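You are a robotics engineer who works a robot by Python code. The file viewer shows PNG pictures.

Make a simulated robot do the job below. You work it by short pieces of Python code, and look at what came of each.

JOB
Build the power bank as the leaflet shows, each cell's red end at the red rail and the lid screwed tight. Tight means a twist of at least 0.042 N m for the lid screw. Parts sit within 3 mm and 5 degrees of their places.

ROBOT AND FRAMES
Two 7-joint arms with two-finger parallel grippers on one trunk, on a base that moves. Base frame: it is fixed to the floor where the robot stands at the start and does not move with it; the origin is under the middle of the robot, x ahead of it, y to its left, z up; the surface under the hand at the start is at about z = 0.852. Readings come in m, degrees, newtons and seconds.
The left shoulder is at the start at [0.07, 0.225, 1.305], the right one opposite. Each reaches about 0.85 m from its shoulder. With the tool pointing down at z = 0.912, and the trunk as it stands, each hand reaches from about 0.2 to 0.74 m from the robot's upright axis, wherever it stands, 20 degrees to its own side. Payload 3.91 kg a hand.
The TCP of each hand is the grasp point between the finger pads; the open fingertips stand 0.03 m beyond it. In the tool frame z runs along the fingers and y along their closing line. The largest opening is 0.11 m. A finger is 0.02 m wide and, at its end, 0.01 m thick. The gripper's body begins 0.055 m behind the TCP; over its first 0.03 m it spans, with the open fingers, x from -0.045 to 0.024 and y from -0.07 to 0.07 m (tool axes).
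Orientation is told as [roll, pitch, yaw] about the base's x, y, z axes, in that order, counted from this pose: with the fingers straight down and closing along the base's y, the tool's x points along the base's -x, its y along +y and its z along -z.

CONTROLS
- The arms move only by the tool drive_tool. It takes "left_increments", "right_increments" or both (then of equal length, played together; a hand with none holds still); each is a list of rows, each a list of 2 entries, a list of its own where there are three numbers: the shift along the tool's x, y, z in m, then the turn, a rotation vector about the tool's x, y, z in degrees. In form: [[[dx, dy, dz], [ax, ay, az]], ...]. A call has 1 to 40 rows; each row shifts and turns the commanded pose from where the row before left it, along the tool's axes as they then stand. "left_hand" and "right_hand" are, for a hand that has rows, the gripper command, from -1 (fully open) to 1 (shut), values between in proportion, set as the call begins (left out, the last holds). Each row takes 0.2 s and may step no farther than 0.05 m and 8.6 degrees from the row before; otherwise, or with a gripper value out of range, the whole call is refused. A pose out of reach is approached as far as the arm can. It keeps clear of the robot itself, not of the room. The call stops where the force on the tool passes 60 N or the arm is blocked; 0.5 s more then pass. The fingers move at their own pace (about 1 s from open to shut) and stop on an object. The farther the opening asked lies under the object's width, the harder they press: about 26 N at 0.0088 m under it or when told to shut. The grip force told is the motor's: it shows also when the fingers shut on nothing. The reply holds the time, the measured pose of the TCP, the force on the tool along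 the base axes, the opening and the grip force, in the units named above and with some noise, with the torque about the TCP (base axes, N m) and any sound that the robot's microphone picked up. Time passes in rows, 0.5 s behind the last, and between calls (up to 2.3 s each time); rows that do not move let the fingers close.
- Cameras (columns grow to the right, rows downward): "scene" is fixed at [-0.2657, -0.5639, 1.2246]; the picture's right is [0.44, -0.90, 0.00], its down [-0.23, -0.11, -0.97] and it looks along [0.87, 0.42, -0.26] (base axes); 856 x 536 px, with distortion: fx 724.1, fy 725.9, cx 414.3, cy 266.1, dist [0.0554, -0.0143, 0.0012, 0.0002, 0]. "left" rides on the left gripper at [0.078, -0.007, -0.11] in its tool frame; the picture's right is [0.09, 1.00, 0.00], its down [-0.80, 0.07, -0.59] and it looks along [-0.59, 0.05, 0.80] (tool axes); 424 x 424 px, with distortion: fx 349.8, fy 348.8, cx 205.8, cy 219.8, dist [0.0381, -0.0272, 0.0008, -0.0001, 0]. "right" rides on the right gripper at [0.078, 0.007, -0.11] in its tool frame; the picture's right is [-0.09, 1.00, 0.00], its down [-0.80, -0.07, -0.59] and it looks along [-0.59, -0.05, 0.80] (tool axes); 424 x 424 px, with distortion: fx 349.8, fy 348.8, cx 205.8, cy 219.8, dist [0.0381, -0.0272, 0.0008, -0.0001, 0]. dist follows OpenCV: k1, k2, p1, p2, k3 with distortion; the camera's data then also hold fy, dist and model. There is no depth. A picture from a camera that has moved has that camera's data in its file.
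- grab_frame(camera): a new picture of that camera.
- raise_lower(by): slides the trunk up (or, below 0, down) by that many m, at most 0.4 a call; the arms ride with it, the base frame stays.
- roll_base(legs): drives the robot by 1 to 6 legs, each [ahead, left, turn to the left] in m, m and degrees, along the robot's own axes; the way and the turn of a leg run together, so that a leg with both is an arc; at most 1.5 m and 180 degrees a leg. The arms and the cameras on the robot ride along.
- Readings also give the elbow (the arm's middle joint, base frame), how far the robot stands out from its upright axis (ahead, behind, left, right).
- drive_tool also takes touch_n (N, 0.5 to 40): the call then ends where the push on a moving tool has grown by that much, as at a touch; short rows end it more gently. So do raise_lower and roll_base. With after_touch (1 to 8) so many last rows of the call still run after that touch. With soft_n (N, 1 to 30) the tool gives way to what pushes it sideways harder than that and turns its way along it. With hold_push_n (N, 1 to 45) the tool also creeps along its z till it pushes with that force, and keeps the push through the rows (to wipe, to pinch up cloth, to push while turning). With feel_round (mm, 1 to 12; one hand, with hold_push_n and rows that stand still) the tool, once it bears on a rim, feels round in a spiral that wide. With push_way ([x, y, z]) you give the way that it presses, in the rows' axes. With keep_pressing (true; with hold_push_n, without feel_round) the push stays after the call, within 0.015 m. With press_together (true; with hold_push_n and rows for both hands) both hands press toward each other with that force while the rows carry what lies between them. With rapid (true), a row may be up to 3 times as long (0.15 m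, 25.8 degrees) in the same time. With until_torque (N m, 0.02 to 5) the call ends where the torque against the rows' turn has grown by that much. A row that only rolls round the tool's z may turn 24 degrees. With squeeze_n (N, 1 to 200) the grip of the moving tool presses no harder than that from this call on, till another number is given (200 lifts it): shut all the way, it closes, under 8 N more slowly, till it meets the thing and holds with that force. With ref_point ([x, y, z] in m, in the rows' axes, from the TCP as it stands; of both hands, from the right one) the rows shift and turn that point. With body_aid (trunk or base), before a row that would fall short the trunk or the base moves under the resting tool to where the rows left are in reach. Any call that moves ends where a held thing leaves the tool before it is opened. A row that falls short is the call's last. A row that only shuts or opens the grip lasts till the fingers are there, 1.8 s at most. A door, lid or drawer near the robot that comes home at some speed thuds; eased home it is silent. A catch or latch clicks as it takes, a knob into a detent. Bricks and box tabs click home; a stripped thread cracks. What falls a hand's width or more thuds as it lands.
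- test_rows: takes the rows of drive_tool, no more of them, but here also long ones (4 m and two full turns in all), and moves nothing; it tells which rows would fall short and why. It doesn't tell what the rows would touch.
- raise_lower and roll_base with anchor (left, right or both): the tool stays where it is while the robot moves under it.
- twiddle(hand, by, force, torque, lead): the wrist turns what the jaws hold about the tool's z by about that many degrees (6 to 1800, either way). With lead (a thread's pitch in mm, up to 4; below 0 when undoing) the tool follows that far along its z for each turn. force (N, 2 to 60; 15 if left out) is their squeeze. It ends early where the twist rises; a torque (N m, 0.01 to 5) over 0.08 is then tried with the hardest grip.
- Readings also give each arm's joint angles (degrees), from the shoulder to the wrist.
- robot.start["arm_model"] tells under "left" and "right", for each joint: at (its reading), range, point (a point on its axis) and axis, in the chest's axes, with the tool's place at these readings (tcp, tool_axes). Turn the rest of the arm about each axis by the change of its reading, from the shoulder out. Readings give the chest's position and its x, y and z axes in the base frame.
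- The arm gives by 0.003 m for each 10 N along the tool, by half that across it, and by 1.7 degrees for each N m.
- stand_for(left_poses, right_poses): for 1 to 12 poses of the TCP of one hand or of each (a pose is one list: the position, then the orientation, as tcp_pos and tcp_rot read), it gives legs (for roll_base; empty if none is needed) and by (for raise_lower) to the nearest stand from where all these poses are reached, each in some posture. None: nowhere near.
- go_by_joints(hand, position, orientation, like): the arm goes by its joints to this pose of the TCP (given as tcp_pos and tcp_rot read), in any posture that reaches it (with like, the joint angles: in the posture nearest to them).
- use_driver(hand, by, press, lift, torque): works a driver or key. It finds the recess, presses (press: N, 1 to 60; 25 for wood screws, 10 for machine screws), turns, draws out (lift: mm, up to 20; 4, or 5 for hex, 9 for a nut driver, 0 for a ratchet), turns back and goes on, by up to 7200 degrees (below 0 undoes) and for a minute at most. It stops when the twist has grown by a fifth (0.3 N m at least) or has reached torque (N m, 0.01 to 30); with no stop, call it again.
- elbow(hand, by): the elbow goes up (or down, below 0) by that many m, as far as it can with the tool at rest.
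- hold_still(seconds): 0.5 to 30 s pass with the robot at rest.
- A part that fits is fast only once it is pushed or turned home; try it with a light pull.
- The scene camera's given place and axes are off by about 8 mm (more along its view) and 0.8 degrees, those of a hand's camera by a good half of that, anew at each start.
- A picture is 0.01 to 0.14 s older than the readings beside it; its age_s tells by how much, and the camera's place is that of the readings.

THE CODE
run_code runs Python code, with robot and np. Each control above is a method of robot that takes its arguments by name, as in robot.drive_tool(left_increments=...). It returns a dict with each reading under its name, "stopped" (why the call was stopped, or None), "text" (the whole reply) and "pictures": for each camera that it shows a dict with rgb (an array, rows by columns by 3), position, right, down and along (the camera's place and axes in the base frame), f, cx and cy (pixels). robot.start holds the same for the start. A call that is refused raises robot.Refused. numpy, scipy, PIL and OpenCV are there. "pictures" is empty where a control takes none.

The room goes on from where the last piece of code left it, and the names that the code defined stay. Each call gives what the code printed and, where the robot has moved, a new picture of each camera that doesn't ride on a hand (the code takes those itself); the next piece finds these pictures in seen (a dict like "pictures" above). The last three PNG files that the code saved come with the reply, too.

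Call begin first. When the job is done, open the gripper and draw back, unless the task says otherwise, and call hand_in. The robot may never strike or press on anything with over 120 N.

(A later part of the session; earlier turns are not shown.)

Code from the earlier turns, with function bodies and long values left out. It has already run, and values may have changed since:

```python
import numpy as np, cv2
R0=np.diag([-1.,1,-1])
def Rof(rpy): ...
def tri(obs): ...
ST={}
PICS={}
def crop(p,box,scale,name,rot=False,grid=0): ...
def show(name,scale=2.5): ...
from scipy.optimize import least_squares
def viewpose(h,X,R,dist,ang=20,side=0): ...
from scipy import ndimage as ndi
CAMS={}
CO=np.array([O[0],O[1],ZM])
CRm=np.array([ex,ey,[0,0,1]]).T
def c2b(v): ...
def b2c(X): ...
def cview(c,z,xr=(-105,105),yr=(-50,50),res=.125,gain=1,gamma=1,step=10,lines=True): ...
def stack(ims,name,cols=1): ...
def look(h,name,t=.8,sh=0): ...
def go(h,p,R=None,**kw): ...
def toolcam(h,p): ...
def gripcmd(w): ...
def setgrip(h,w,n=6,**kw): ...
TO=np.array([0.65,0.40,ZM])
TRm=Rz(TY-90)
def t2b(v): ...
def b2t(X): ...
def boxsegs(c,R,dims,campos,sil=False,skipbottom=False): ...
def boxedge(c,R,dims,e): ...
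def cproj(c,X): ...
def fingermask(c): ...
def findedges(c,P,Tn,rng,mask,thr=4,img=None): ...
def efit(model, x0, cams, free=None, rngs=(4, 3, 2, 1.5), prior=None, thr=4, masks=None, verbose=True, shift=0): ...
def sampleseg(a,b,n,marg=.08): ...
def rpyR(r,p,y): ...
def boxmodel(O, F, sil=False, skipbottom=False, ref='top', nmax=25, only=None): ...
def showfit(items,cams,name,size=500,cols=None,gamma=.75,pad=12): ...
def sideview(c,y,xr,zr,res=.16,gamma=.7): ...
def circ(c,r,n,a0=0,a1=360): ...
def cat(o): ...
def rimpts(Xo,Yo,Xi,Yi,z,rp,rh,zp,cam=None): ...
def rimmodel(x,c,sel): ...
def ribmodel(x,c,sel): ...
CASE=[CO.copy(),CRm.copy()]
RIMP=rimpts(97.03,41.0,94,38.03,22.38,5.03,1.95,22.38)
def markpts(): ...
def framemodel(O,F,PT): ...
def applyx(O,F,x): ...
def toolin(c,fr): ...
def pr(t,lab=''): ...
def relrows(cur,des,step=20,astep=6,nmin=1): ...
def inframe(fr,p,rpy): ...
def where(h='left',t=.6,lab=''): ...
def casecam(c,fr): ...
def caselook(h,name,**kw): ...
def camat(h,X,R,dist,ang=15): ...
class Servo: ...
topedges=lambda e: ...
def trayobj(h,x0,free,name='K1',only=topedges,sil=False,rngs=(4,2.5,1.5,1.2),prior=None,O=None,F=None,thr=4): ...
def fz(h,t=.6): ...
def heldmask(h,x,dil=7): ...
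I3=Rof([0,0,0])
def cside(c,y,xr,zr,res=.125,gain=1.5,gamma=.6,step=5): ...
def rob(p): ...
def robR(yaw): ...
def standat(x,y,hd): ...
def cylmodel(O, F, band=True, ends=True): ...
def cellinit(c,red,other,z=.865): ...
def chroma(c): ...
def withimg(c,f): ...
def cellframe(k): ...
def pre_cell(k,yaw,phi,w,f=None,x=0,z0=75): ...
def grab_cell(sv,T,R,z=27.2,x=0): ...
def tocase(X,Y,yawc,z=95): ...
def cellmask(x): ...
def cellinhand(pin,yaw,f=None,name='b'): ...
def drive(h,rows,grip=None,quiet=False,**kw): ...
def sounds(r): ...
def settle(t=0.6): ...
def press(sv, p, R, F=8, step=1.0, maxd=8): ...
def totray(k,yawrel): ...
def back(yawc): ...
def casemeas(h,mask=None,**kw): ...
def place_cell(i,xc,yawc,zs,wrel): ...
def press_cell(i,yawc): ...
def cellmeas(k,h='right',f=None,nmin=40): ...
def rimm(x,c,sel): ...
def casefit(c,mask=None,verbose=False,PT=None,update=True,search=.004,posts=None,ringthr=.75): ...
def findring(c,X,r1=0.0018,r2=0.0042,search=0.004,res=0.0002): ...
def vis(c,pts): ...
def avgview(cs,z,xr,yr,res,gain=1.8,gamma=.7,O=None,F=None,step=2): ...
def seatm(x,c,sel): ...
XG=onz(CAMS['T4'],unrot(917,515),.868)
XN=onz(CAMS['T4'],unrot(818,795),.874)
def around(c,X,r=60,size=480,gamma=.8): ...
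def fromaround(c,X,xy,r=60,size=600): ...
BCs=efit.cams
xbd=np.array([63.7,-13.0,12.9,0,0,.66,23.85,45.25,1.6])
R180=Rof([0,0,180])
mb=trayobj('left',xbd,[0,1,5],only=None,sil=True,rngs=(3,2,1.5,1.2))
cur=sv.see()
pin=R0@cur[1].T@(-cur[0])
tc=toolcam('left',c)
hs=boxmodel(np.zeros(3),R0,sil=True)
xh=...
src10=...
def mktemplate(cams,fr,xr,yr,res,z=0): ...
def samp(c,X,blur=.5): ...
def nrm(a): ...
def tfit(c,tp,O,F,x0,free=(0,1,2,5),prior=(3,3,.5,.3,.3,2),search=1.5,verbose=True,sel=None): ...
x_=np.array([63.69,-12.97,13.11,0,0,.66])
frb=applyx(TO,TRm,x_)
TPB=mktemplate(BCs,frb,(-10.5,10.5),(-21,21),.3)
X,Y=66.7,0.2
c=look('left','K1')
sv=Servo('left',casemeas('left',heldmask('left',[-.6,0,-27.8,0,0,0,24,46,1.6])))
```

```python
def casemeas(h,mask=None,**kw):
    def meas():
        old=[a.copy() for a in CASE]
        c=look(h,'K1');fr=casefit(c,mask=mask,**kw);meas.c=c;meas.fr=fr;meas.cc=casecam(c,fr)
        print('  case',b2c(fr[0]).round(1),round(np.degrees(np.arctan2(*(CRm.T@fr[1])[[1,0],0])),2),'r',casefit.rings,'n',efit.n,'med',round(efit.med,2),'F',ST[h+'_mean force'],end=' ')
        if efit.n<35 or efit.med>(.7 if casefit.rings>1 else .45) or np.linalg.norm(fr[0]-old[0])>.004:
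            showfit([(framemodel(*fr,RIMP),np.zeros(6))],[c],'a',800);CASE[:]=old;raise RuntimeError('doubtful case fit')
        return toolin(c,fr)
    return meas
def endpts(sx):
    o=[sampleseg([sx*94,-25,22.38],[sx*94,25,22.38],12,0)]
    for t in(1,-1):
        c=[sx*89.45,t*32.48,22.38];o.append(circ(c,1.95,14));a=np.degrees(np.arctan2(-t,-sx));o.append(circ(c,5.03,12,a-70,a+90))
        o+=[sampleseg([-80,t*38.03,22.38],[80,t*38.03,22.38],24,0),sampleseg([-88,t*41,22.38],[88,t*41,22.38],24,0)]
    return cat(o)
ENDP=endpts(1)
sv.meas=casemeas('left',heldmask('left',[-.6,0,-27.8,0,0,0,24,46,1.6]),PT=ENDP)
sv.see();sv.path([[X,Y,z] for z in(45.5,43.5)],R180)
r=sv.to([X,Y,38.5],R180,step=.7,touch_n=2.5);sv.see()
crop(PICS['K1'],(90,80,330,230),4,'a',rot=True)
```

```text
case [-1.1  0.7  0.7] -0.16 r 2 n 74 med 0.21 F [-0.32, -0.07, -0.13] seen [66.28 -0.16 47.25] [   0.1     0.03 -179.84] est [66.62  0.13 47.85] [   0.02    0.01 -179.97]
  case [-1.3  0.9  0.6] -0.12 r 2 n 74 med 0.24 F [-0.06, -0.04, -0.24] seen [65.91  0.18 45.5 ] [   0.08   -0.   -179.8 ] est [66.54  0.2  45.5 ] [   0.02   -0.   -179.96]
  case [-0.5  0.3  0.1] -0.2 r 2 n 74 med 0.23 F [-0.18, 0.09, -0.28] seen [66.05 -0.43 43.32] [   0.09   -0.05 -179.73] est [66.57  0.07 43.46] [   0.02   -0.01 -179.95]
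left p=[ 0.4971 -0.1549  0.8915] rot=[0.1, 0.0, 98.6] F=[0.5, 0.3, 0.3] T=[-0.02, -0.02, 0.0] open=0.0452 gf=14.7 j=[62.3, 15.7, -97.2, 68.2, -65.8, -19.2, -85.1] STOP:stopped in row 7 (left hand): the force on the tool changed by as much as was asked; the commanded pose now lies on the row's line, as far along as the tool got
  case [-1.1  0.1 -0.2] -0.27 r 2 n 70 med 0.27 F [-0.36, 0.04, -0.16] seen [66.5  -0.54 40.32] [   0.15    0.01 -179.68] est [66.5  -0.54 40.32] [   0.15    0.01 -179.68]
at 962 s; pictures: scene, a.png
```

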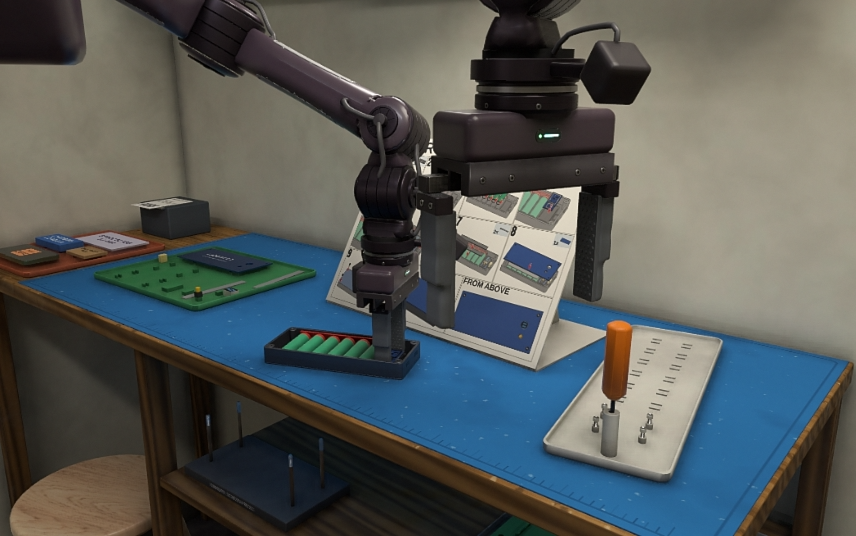

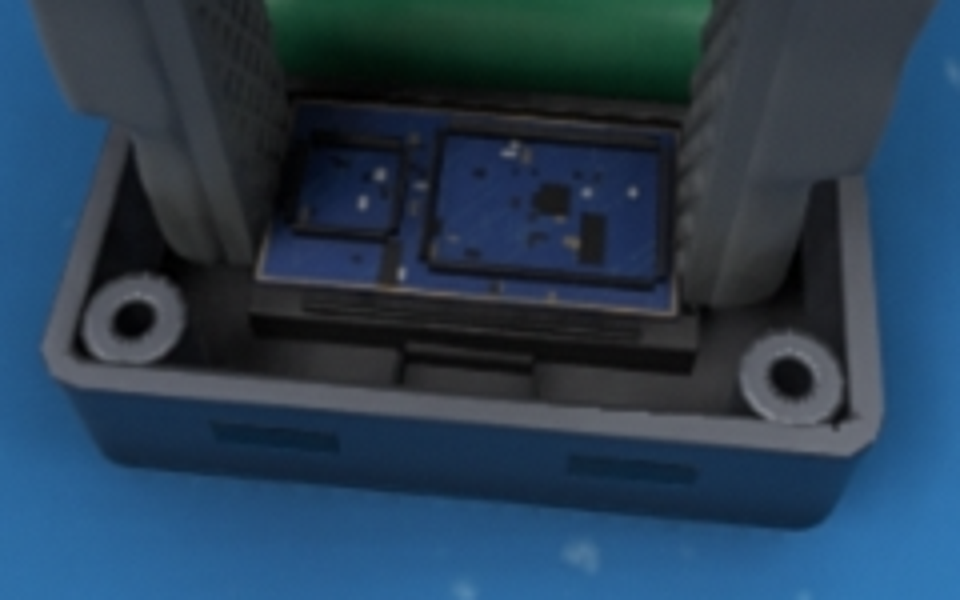

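```python
def nudge(sv,p,R,tol=.3,n=8,zt=None):
    for i in range(n):
        cur=sv.cur
        if np.abs(cur[0][:2]-p[:2]).max()<tol and (zt is None or abs(cur[0][2]-p[2])<zt): return True
        q=np.array(p,float)
        if i>0 and np.linalg.norm(sv.est[0]-q)<.55: sv.to(q+[0,0,1.],R)
        sv.to(q,R);sv.see()
    return False
print(nudge(sv,np.array([X,Y,40.9]),R180,.35,zt=.7))
r=setgrip('left',.0495,n=3,quiet=True)
drive('left',[[[0,0,-.004],[0,0,0]]]*5,quiet=True)
sv.est=None;sv.meas=casemeas('left',PT=ENDP);sv.see();c=sv.meas.cc
xbo=tfit(c,TPB,CO,CRm,[67.3,0,10.6,0,0,0],prior=(3,3,1,1,1,2))
stack([cview(c,10.6,(48,100),(-32,32),.1,gain=1.8,gamma=.7,step=4,lines=False)],'a')
```

```text
case [-1.3  0.7  0.3] -0.2 r 2 n 70 med 0.26 F [-0.09, -0.45, -0.02] seen [67.13  0.06 40.71] [  0.1   -0.1  179.69] est [66.91  0.13 40.8 ] [  0.05  -0.05 179.85]
  case [-0.6  0.4  0.8] -0.26 r 2 n 70 med 0.26 F [0.34, -0.05, -0.09] seen [66.37  0.1  41.25] [  0.07  -0.11 179.77] est [66.59  0.17 41.02] [  0.02  -0.04 179.92]
True
  case [-0.7  0.3  0.6] -0.34 r 2 n 72 med 0.22 F [-0.09, -0.28, -0.15] seen [67.   -0.06 60.87] [ -0.01   0.32 179.86] est [67.   -0.06 60.87] [ -0.01   0.32 179.86]
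tfit [67.03  0.04  9.78  0.    0.    0.25] ncc 0.791
at 969 s; pictures: scene, a.png
```

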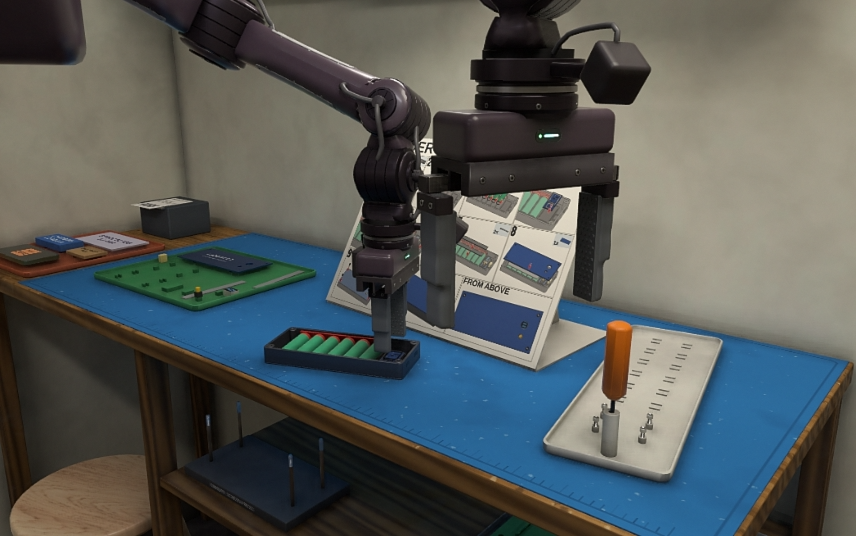

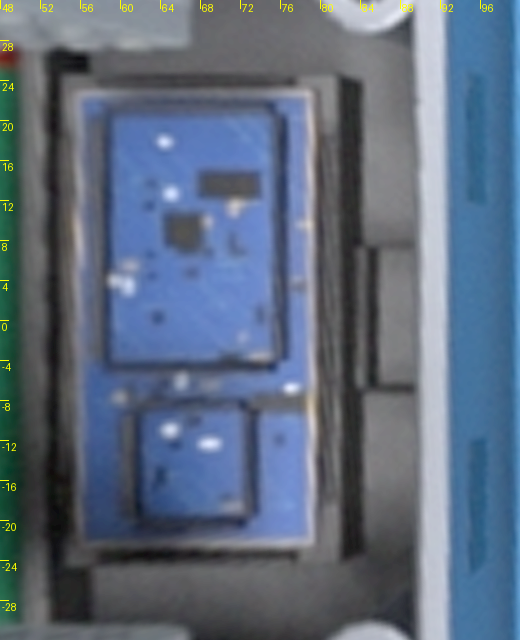

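```python
setgrip('left',None,n=4,quiet=True)
sv.path([[67.3,0,z] for z in(54,48)],R180)
press(sv,[67.3,0,44.5],R180,F=7,step=1.2,maxd=10)
```

```text
case [-0.5  0.4  1.2] -0.13 r 2 n 101 med 0.18 F [0.33, -0.14, -0.05] seen [66.78 -0.23 54.78] [ -0.1   -0.27 179.73] est [67.04 -0.11 54.39] [ -0.05  -0.14 179.86]
  case [-1.5 -0.2  0.7] -0.17 r 2 n 100 med 0.21 F [0.05, 0.4, 0.15] seen [66.38  0.4  48.51] [  -0.08   -0.42 -179.8 ] est [66.99  0.13 48.17] [  -0.03   -0.14 -179.93]
>> ['heard: snap']
  case [-1.4  0.2 -0.1] -0.19 r 2 n 97 med 0.19 F [0.31, 0.48, 4.13] depth 3.5999999999999996 z [67.29  0.77 42.61]
  case [-1.3  0.3 -0.2] -0.26 r 2 n 97 med 0.19 F [0.18, 2.36, 7.16] depth 4.8 z [67.33  0.78 42.6 ]
  case [-1.3  0.2 -0.2] -0.21 r 2 n 97 med 0.19 F [-1.06, 2.32, 9.33] depth 6.0 z [67.4   0.84 42.6 ]
at 985 s; pictures: scene
```

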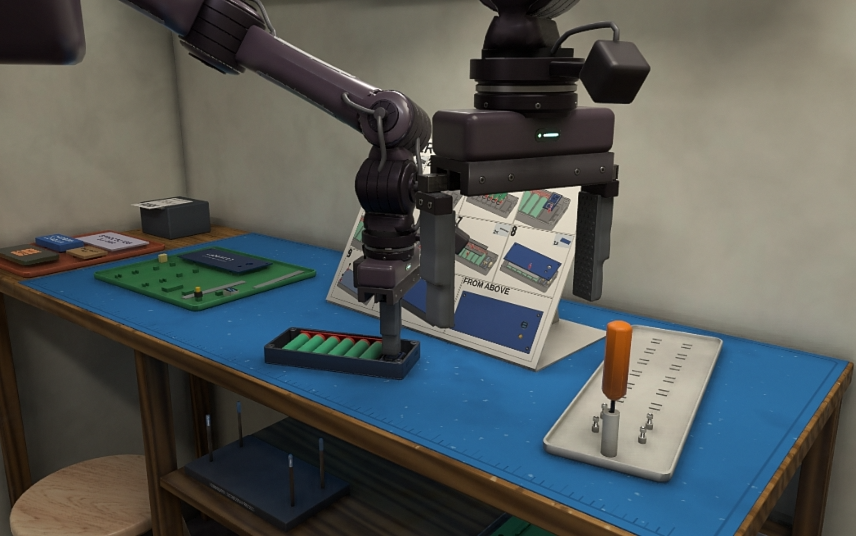

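```python
drive('left',[[[0,0,-.015],[0,0,0]]]*2,grip=-1,quiet=True)
BV=[]
for k,yaw in enumerate((180,-90,0)):
    R=CASE[1]@Rof([0,4,yaw]);go('left',viewpose('left',c2b([67,0,10]),R,.19,ang=18),R,quiet=True,step=.03)
    c=caselook('left',f'BV{k}',verbose=True);BV.append(c);tfit(c,TPB,CO,CRm,[67.3,0,10.6,0,0,0],free=(0,1,5))
stack([avgview(BV,z,(52,84),(-26,26),.08,gain=1.5,gamma=.8) for z in(10.6,12.6)],'b',2)
go('left',c2b([0,40,130]),CASE[1]@Rof([0,0,0]),quiet=True,step=.03)
XM=(XG+XN)/2
for n,yaw in[('G0',-14),('G1',-104),('G2',-194),('G3',-284)]:
    R=Rof([0,0,yaw]);go('left',viewpose('left',XM,R,.195,ang=20),R,step=.03,quiet=True);look('left',n)
stack([around(CAMS[f'G{i}'],XM,80,640) for i in range(4)],'a',2)
```

```text
case [-0.89  0.16 -0.49] [ 0.   -0.   -0.14] n 124 med 0.2 rings [1, 3] [ 0.2   0.04 -0.34  0.   -0.   -0.01]
tfit [67.24 -0.18 10.6   0.    0.    0.09] ncc 0.936
case [-1.29  0.93  0.66] [-0.   -0.   -0.16] n 106 med 0.2 rings [1, 3] [ 0.04  0.04  0.4  -0.   -0.    0.03]
tfit [67.47 -0.27 10.6   0.    0.   -0.03] ncc 0.915
case [-1.64  0.72 -0.09] [-0.01  0.   -0.17] n 96 med 0.13 rings [1, 3] [ 0.09 -0.08 -0.11 -0.01  0.    0.05]
tfit [67.76 -0.16 10.6   0.    0.   -0.05] ncc 0.866
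at 1011 s; pictures: scene, b.png, a.png
```

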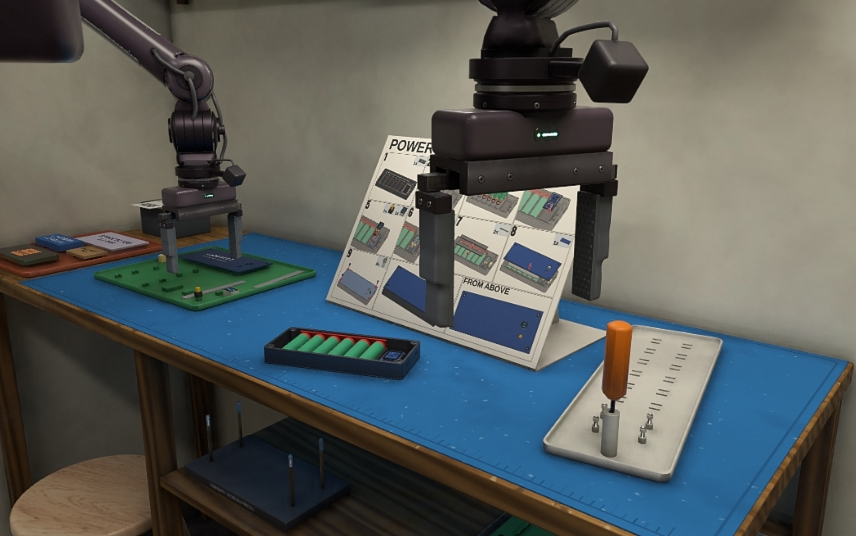

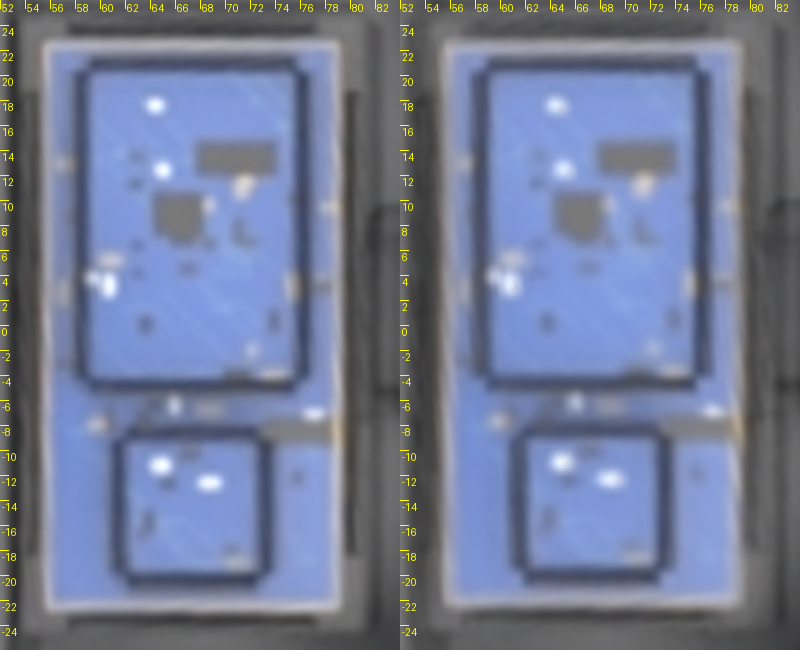

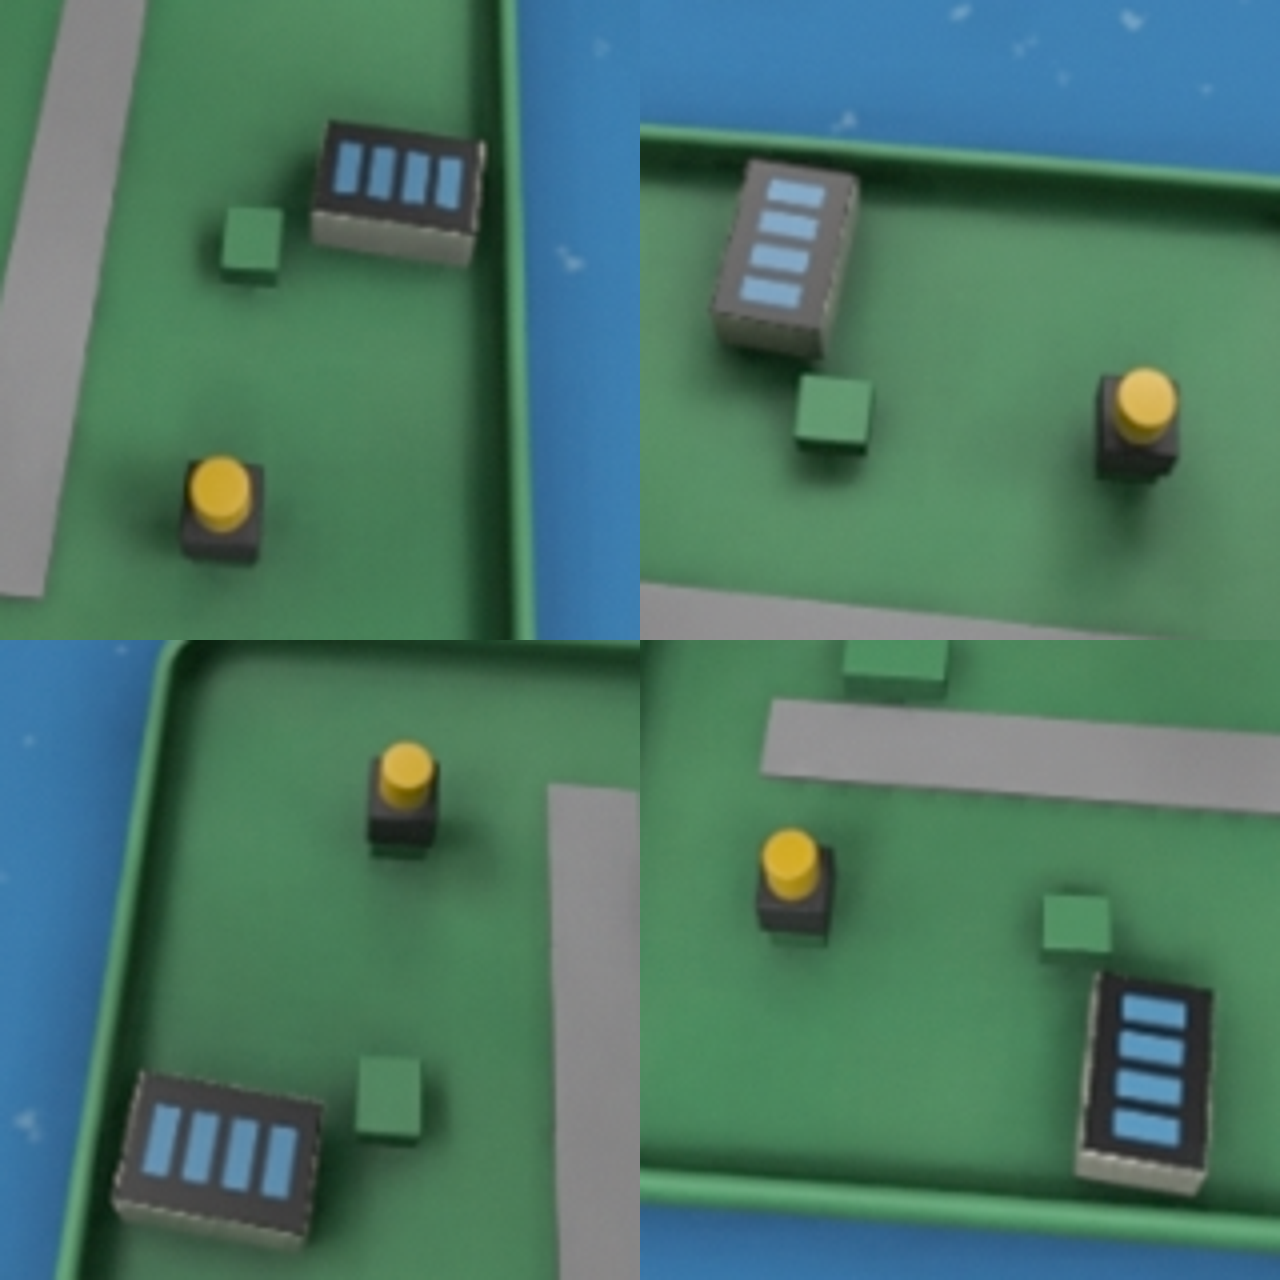

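```python
GC=[CAMS[f'G{i}'] for i in range(4)]
def tri4(pts,X=XM,r=80,size=640,cams=GC):
    ob=[(c,fromaround(c,X,(p[0]%size,p[1]%size),r,size)) for c,p in zip(cams,pts) if p is not None]
    Xx,e=tri(ob);return b2t(Xx)
print('gauge',tri4([(398,175),(783,241),(220,1151),(1151,1068)]))
print('cap',tri4([(219,485),(1146,397),(406,767),(790,856)]))
print('stand',tri4([(252,238),(834,408),(389,1094),(1076,922)]))
g0=tri4([(398,175),(783,241),(220,1151),(1151,1068)])
bmA=boxmodel(TO,TRm,sil=False,nmax=14)
xg=efit(bmA,[*g0,0,0,-3,24,16,11],GC,free=[0,1,2,5,6,7,8],rngs=(3,2,1.5,1.2),shift=.4,prior=[2,2,1,1,1,3,1,1,2]);GCs=efit.cams
n0=tri4([(219,485),(1146,397),(406,767),(790,856)])
bmN=boxmodel(TO,TRm,sil=True,nmax=8,only=lambda e:True)
xn=efit(bmN,[n0[0],n0[1],n0[2]-7,0,0,.6,10,10,7],GC,free=[0,1,2,5,6,7,8],rngs=(3,2,1.5,1.2),shift=.4,prior=[1,1,2,1,1,3,1,1,2])
ims=[]
showfit([(bmA,xg)],GCs,'a',380,4,pad=10)
showfit([(bmN,xn)],efit.cams,'b',380,4,pad=12)
def rimT(x,c,sel):
    P,T=sampleseg([x[0],10,x[2]],[x[1],55,x[2]],25);return t2b(P),T@TRm.T,0
xr_=efit(rimT,[190,190,9],GC,rngs=(5,3,2),thr=15)
```

```text
gauge [173.2607  31.0947  14.602 ]
cap [152.5353 -18.7394  26.2539]
stand [152.1775  21.1026  10.2929]
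efit [173.43  30.95  14.76   0.     0.    -4.89  23.93  15.33  11.52] n 355 med px 0.2 shift [[0.5, 0.12, -0.15], [-0.24, -0.0, 0.36], [0.77, -0.48, -0.67], [-1.14, 0.36, 0.4]]
efit [152.5  -18.96  20.88   0.     0.     1.01   9.8    9.67  10.57] n 147 med px 0.13 shift [[0.54, -0.02, 0.13], [-0.43, 0.09, 0.12], [0.91, -0.47, -0.57], [-1.01, 0.37, 0.23]]
efit [190.08 189.62  10.39] n 100 med px 0.12
at 1011 s; pictures: a.png, b.png
```

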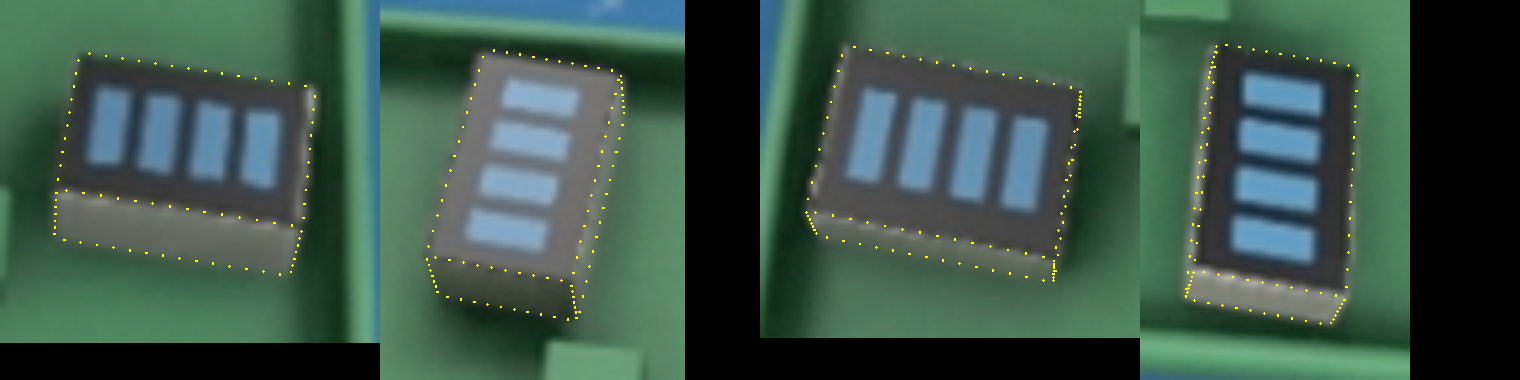

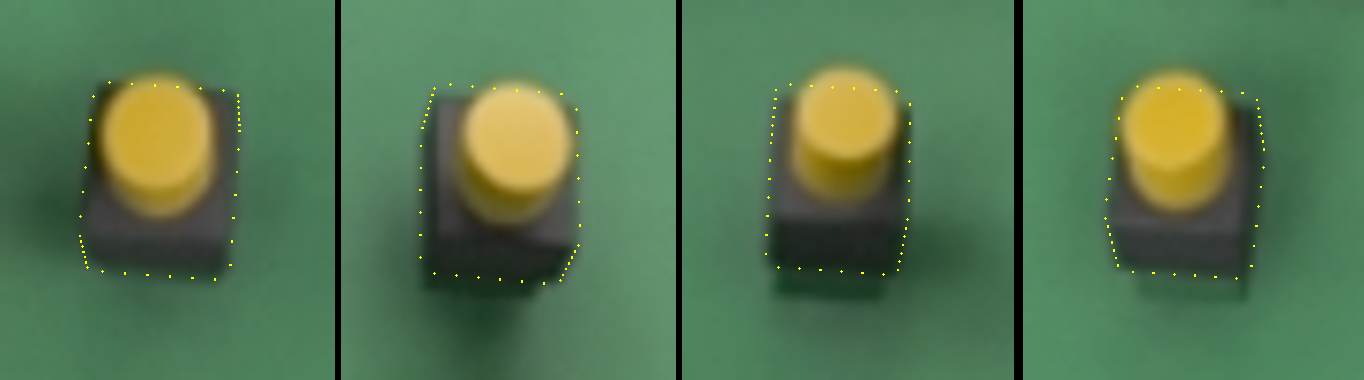

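```python
frg=applyx(TO,TRm,xg)
stack([avgview(GCs,0,(-15,15),(-11,11),.05,gain=1.2,gamma=.8,O=frg[0],F=frg[1])],'b')
xg9=np.array([xg[0],xg[1],xg[2],0,0,xg[5]-90]);frg9=applyx(TO,TRm,xg9)
TPG=mktemplate(GCs,frg9,(-7,7),(-11.2,11.2),.25)
def tmeas(h,tp,x0,O=None,F=None,free=(0,1,5),prior=(3,3,.4,1,1,3),minncc=.6,search=2):
    O=TO if O is None else O;F=TRm if F is None else F;st={'x':np.array(x0[:6],float)}
    def meas():
        c=look(h,'K1');x=tfit(c,tp,O,F,st['x'],free=free,prior=prior,verbose=False,search=search);meas.x=x;meas.c=c
        print('  obj',x.round(2),'ncc',round(tfit.ncc,2),end=' ')
        if tfit.ncc<minncc: show('K1',2);raise RuntimeError('template lost')
        st['x'][[0,1,5]]=x[[0,1,5]];return toolin(c,applyx(O,F,x))
    return meas
go('left',[.62,.26,.96],Rof([0,0,-230]),quiet=True)
go('left',*inframe(frg9,[0,0,60],[0,0,0]),grip=gripcmd(.034),step=.02,quiet=True)
mg=tmeas('left',TPG,xg9,search=3);sv=Servo('left',mg)
sv.path([[0,0,z] for z in(50,44,39,35)],I3)
crop(PICS['K1'],(110,70,310,250),4,'a',rot=True)
```

```text
obj [173.8   30.08  14.76   0.     0.   -95.64] ncc 0.95 seen [-0.73 -1.4  59.91] [ 0.35 -0.18  0.69] est [-0.73 -1.4  59.91] [ 0.35 -0.18  0.69]
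  obj [172.9   30.5   14.76   0.     0.   -94.71] ncc 0.89 seen [ 0.4   0.36 50.36] [-0.07  0.1  -0.74] est [ 0.2   0.18 50.18] [-0.04  0.05 -0.37]
  obj [173.4   29.97  14.76   0.     0.   -94.64] ncc 0.84 seen [-0.55  0.71 43.87] [-0.06  0.05 -0.8 ] est [-0.18  0.24 43.96] [-0.02  0.02 -0.27]
  obj [173.94  30.    14.76   0.     0.   -94.39] ncc 0.85 seen [ 0.48  0.07 39.18] [ 0.04  0.01 -0.45] est [ 0.12  0.02 39.04] [ 0.01  0.   -0.11]
  obj [174.07  30.99  14.76   0.     0.   -94.32] ncc 0.84 seen [ 0.56  0.93 34.72] [-0.02  0.05 -0.53] est [ 0.11  0.19 34.94] [-0.    0.01 -0.11]
at 1022 s; pictures: scene, b.png, a.png
```

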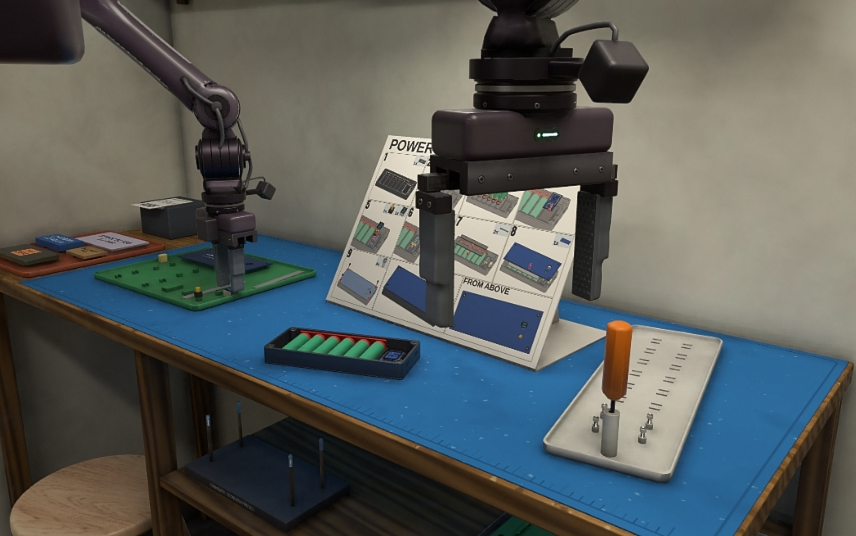

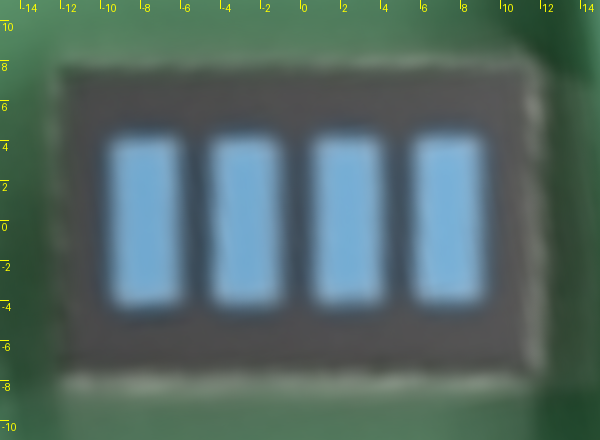

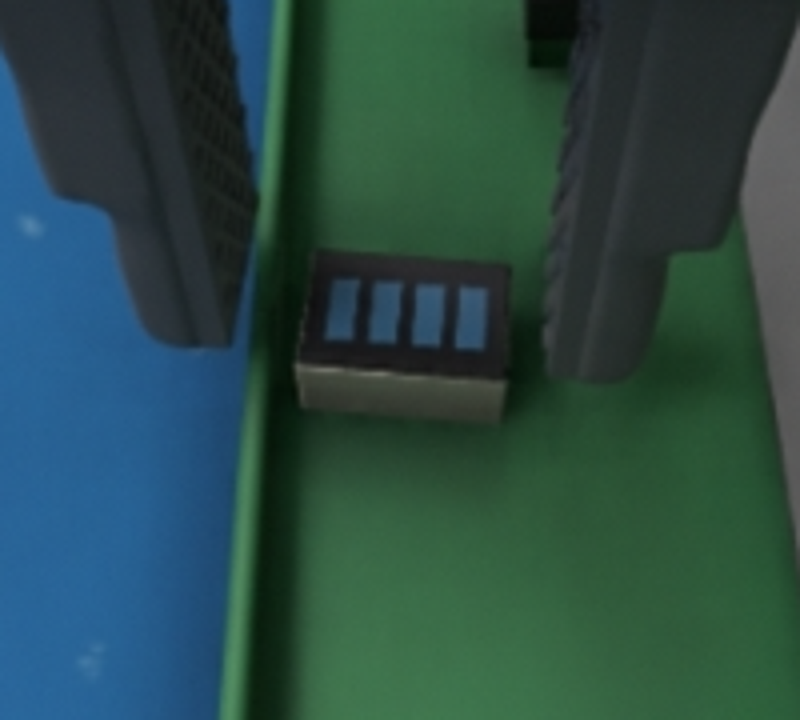

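```python
setgrip('left',.029,n=3,quiet=True)
sv.to([0,0,26.7],I3,step=2,touch_n=3);cur=sv.see();pin=R0@cur[1].T@(-cur[0]);print(pin)
r=setgrip('left',None,n=4,squeeze_n=20)
drive('left',[[[0,0,-.003],[0,0,0]]]*3+[[[0,0,-.012],[0,0,0]]]*3)
go('left',[0.57,0.13,.95],Rof([0,0,-240]),step=.02,quiet=True)
c=look('left','H2');tc=toolcam('left',c)
xt=tfit(tc,TPG,np.zeros(3),R0,[pin[0],0,pin[2],0,0,0],prior=(3,3,.4,1,1,2))
hA=boxmodel(np.zeros(3),R0,sil=False,nmax=14,only=lambda e:e[0]==1)
xh=efit(hA,[*xt[:3],0,0,0,15.8,24,11.2],[tc],free=[0,4,5,8],rngs=(2.5,1.5,1.2),prior=[2,1,.4,1,2,1,.1,.1,1],masks=[np.zeros((424,424),bool)])
showfit([(boxmodel(np.zeros(3),R0,nmax=14),xh)],[tc],'a',600,pad=25)
```

```text
left p=[0.638  0.2229 0.8934] rot=[0.0, -0.1, 161.3] F=[0.1, 0.7, 0.7] T=[-0.01, 0.02, -0.01] open=0.0294 gf=0.0 j=[61.1, 73.9, -105.7, 89.4, -46.3, -7.3, -58.8] STOP:stopped in row 5 (left hand): the force on the tool changed by as much as was asked; the commanded pose now lies on the row's line, as far along as the tool got
  obj [173.89  30.54  14.76   0.     0.   -94.5 ] ncc 0.82 seen [ 0.97  0.63 27.39] [-0.02 -0.1  -0.4 ] est [ 0.97  0.63 27.39] [-0.02 -0.1  -0.4 ]
[ -1.0144  -0.629  -27.3927]
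left p=[0.6382 0.2229 0.8935] rot=[0.1, 0.1, 161.3] F=[0.5, 0.0, 1.8] T=[0.04, -0.03, 0.0] open=0.0232 gf=17.6 j=[61.0, 74.1, -105.6, 89.5, -46.0, -7.3, -58.9]
left p=[0.6377 0.2236 0.9392] rot=[0.2, 0.1, 161.3] F=[-0.1, 0.4, -0.3] T=[0.0, -0.03, 0.02] open=0.0232 gf=17.6 j=[64.9, 79.7, -102.5, 96.2, -52.9, -8.0, -58.2]
tfit [ -0.93   0.36 -27.77   0.     0.    -1.06] ncc 0.864
efit [ -0.9    0.36 -27.77   0.     2.42  -0.86  15.8   24.    10.67] n 42 med px 0.07
at 1032 s; pictures: scene, a.png
```

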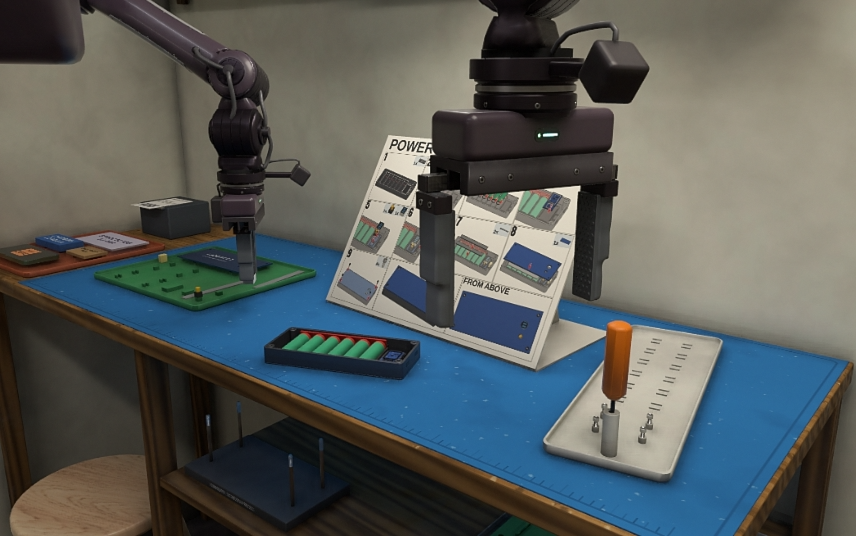

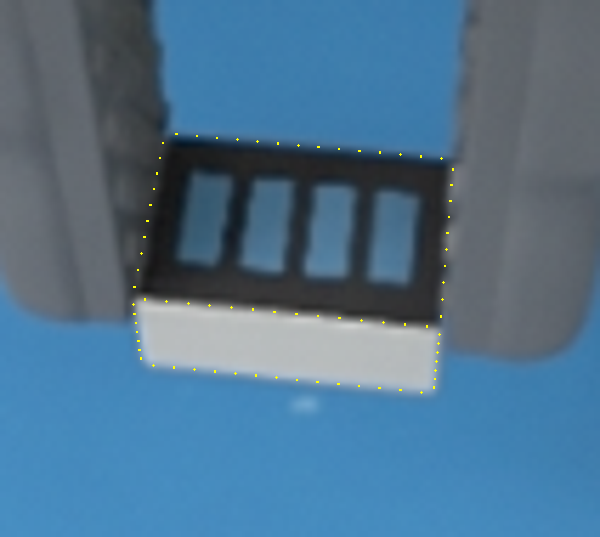

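```python
X,Y=66.2,8.3
go('left',*inframe(CASE,[X-10,Y+10,105],[0,0,180]),step=.025,quiet=True)
sv=Servo('left',casemeas('left',heldmask('left',[-.9,0,-27.8,0,0,0,16,24,11]),PT=ENDP))
RG=Rof([0,0,180.3])
sv.path([[X,Y,z] for z in(80,70,62,57,54.5,52.7)],RG)
print(nudge(sv,np.array([X,Y,52.7]),RG,.35))
crop(PICS['K1'],(110,90,320,240),4,'a',rot=True)
```

```text
case [-1.3  0.3 -0.2] -0.25 r 2 n 96 med 0.17 F [-0.07, 0.28, 0.03] seen [ 52.4   18.99 102.28] [  0.01  -0.04 179.84] est [ 52.4   18.99 102.28] [  0.01  -0.04 179.84]
  case [-1.2  0.6  0. ] -0.19 r 2 n 85 med 0.19 F [0.04, 0.05, -0.3] seen [66.76  8.79 81.24] [   0.11   -0.21 -179.65] est [66.48  8.55 80.62] [   0.05   -0.1  -179.68]
  case [-1.4  0.5  0.3] -0.24 r 2 n 83 med 0.21 F [0.11, -0.02, 0.2] seen [67.54  8.67 70.25] [   0.07   -0.2  -179.61] est [66.65  8.42 70.08] [   0.02   -0.07 -179.67]
  case [-0.6  0.1  0.2] -0.3 r 2 n 81 med 0.25 F [-0.06, 0.06, 0.1] seen [66.8   8.13 62.15] [   0.08   -0.15 -179.58] est [66.35  8.26 62.04] [   0.02   -0.04 -179.67]
  case [-1.5  0.4 -0.7] -0.21 r 2 n 81 med 0.25 F [0.23, 0.27, 0.04] seen [67.05  8.5  56.6 ] [   0.09   -0.17 -179.65] est [66.37  8.34 56.92] [   0.02   -0.03 -179.69]
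  case [-0.6  0.1  0.1] -0.28 r 2 n 81 med 0.19 F [-0.03, -0.27, 0.12] seen [66.62  8.03 54.93] [   0.15   -0.2  -179.62] est [66.28  8.25 54.59] [   0.03   -0.04 -179.68]
  case [-1.6 -0.3  0.5] -0.38 r 2 n 80 med 0.21 F [-0.2, -0.12, 0.18] seen [66.49  8.2  52.91] [   0.11   -0.18 -179.55] est [66.26  8.28 52.74] [   0.02   -0.04 -179.67]
True
at 1046 s; pictures: scene, a.png
```

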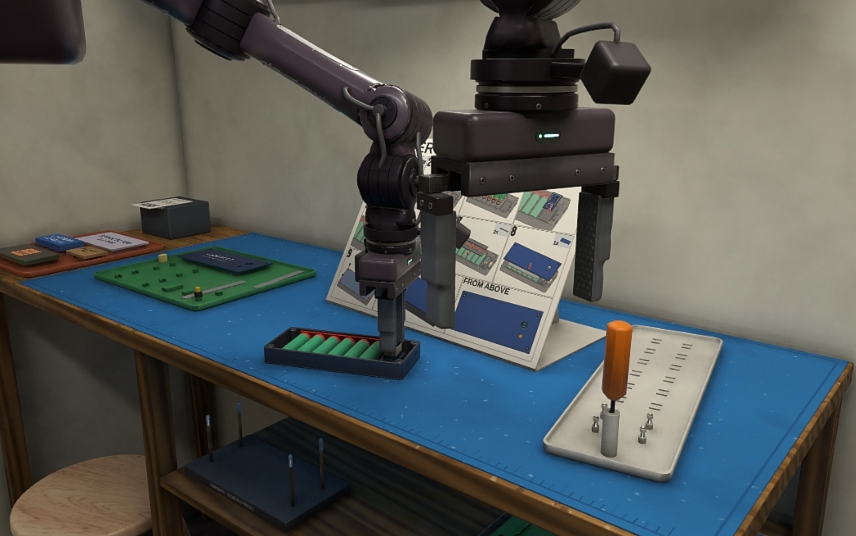

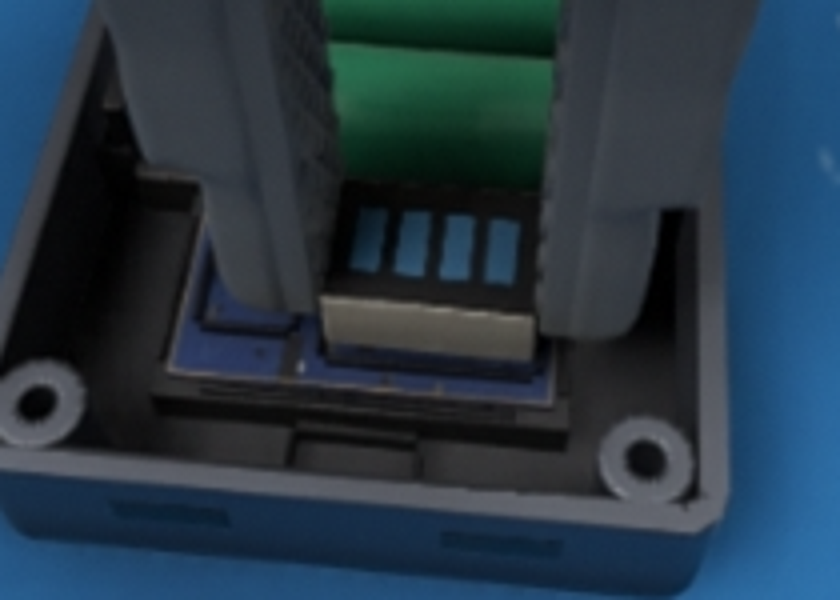

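```python
def feel_down(sv,F=5,step=1.,maxd=8,Fl=5):
    h=sv.h;d=0;snap_=False
    while d<maxd:
        r=drive(h,[[[0,0,step/1000],[0,0,0]]],quiet=True);d+=step;snap_|='heard' in r['text']
        cur=sv.meas();f=np.array(ST[h+'_mean force']);snap_|='heard' in ST['text'];print('d',round(d,1),cur[0].round(2))
        if f[2]>F or np.hypot(f[0],f[1])>Fl: break
    sv.est=None;return d,snap_
d,sn=feel_down(sv,F=4.5)
crop(PICS['K1'],(110,90,320,240),4,'a',rot=True)
```

```text
case [-0.9  0.6  0.9] -0.24 r 2 n 80 med 0.22 F [0.06, -0.15, -0.42] d 1.0 [66.08  7.79 52.13]
  case [-1.5  0.5  1.3] -0.18 r 2 n 79 med 0.23 F [-0.02, 0.04, 0.04] d 2.0 [66.63  7.61 50.42]
  case [-1.3  0.3 -0. ] -0.18 r 2 n 80 med 0.24 F [0.06, 0.23, -0.15] d 3.0 [66.25  8.03 49.91]
  case [-1.1  1.   0.8] -0.27 r 2 n 80 med 0.21 F [0.04, 1.48, 0.6] d 4.0 [66.37  7.9  48.65]
>> ['heard: snap']
  case [-1.1  0.9  0.7] -0.22 r 2 n 80 med 0.21 F [0.15, 2.42, 1.95] d 5.0 [66.2   7.99 48.74]
  case [-1.   0.9  0.7] -0.21 r 2 n 80 med 0.21 F [-0.13, 2.86, 4.4] d 6.0 [66.19  8.   48.73]
  case [-0.9  0.9  0.8] -0.23 r 2 n 80 med 0.2 F [0.01, 3.18, 6.89] d 7.0 [66.19  8.02 48.7 ]
at 1054 s; pictures: scene, a.png
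```

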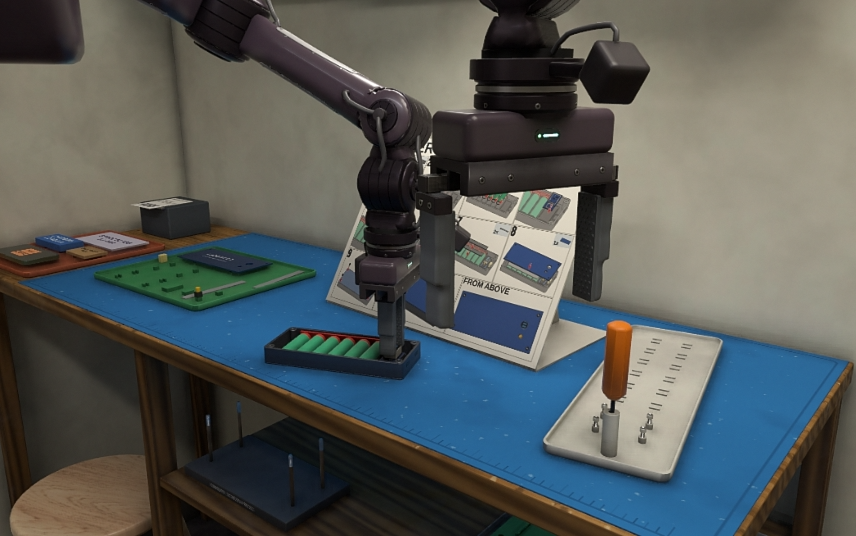

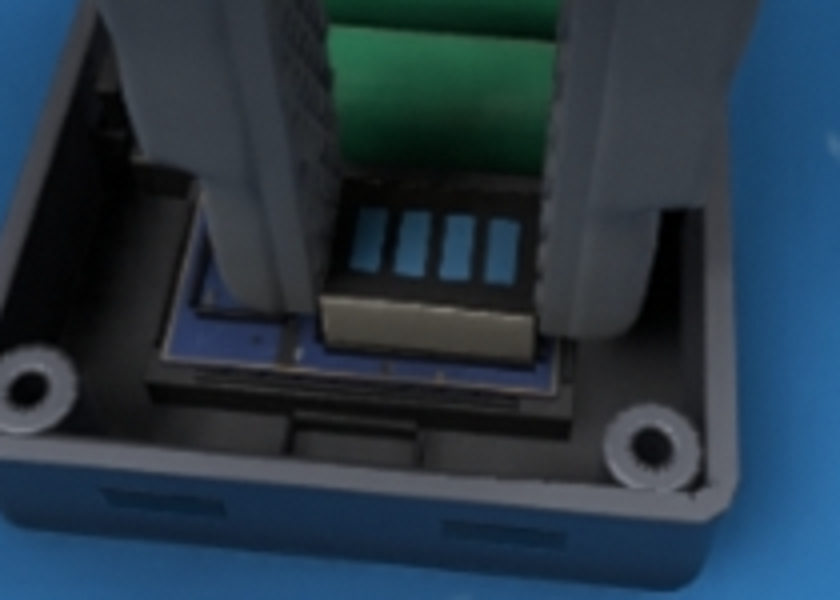

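```python
drive('left',[[[0,0,-.0025],[0,0,0]]],quiet=True)
setgrip('left',.029,n=3,quiet=True)
drive('left',[[[0,0,-.005],[0,0,0]]]*2+[[[0,0,-.02],[0,0,0]]]*2,quiet=True)
def btnmodel(O,F):
    # x: cx,cy,z(base top),roll,pitch,yaw,W,Hbase,Hcap,rcap
    def m(x,c,sel):
        R=F@rpyR(*x[3:6]);top=O+F@x[:3]/1000;dims=np.array([x[6],x[6],x[7]])/1000;cen=top-R[:,2]*dims[2]/2
        P0,T0=circ([0,0,x[8]],x[9],20);o=[(top+P0@R.T/1000,T0@R.T)]
        if sel is None:
            es=boxsegs(cen,R,dims,c['position']);PP=np.concatenate([sampleseg(*boxedge(cen,R,dims,e),6,.15)[0] for e in es])
            hull=cv2.convexHull(cproj(c,np.r_[top+circ([0,0,x[8]],x[9]+1,16)[0]@R.T/1000,top+circ([0,0,0],x[9]+.7,16)[0]@R.T/1000]).astype(np.float32))
            keep=np.array([cv2.pointPolygonTest(hull,(float(u),float(v)),False)<0 for u,v in cproj(c,PP)]);sel=(es,keep)
        es,keep=sel;P,T=cat([sampleseg(*boxedge(cen,R,dims,e),6,.15) for e in es]);o.append((P[keep],T[keep]))
        P,T=cat(o);return P,T,sel
    return m
nm=btnmodel(TO,TRm)
xn=efit(nm,[152.5,-18.9,19.3,0,0,.8,10,9,7,3.5],GCs,free=[0,1,2,5,6,7,8,9],rngs=(2.5,1.5,1.2),prior=[1,1,2,1,1,3,1,2,2,1],thr=3)
showfit([(nm,xn)],GCs,'b',330,4,pad=10)
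def mmeas(h,m,x0,free,prior,O=None,F=None,rngs=(4,2.5,1.5,1.2),nmin=25,thr=3,yawoff=0,mask=None):
    O=TO if O is None else O;F=TRm if F is None else F;st={'x':np.array(x0,float)}
    def meas():
        c=look(h,'K1');x=efit(m,st['x'],[c],free=free,rngs=rngs,prior=prior,verbose=False,thr=thr,masks=None if mask is None else [mask]);meas.x=x;meas.c=c;meas.m=m
        print('  obj',x[[0,1,2,5]].round(2),'n',efit.n,'med',round(efit.med,2),end=' ')
        if efit.n<nmin or efit.med>.6 or np.linalg.norm(x[:2]-st['x'][:2])>3:
            showfit([(m,x)],[c],'a',700,pad=60);raise RuntimeError('bad fit')
        st['x'][[0,1,5]]=x[[0,1,5]];return toolin(c,applyx(O,F,[*x[:3],0,0,x[5]+yawoff]))
    return meas
frn=applyx(TO,TRm,xn);RN=Rof([0,0,-90])
go('left',[.58,.15,.97],Rof([0,0,-220]),quiet=True,step=.03)
go('left',*inframe(frn,[0,-3.5,62],[0,0,-90]),grip=gripcmd(.034),step=.02,quiet=True)
mn=mmeas('left',nm,xn,[0,1,5],[3,3,.4,1,1,1,1,1,1,1]);sv=Servo('left',mn)
sv.path([[0,-3.5,z] for z in(54,48,43)],RN)
showfit([(nm,mn.x)],[mn.c],'a',500,pad=30)
```

```text
efit [152.53 -18.92  19.51   0.     0.     1.05   9.83   8.91   6.92   3.45] n 266 med px 0.25
  obj [152.74 -19.3   19.51   1.33] n 67 med 0.15 seen [-2.11 -4.72 62.43] [  0.17   0.22 -90.41] est [-2.11 -4.72 62.43] [  0.17   0.22 -90.41]
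  obj [152.75 -18.86  19.51   1.76] n 67 med 0.15 seen [ 0.12 -3.83 53.66] [ -0.22  -0.16 -90.4 ] est [ 0.06 -3.67 53.83] [ -0.11  -0.08 -90.2 ]
  obj [153.62 -18.47  19.51   1.94] n 67 med 0.12 seen [-0.04 -3.33 46.86] [ -0.2   -0.15 -90.57] est [-0.01 -3.44 47.62] [ -0.07  -0.05 -90.19]
  obj [153.29 -19.22  19.51   1.45] n 67 med 0.17 seen [ 0.17 -2.79 43.9 ] [  0.04  -0.05 -89.8 ] est [ 0.04 -3.32 43.23] [  0.01  -0.01 -89.95]
at 1068 s; pictures: scene, b.png, a.png
```

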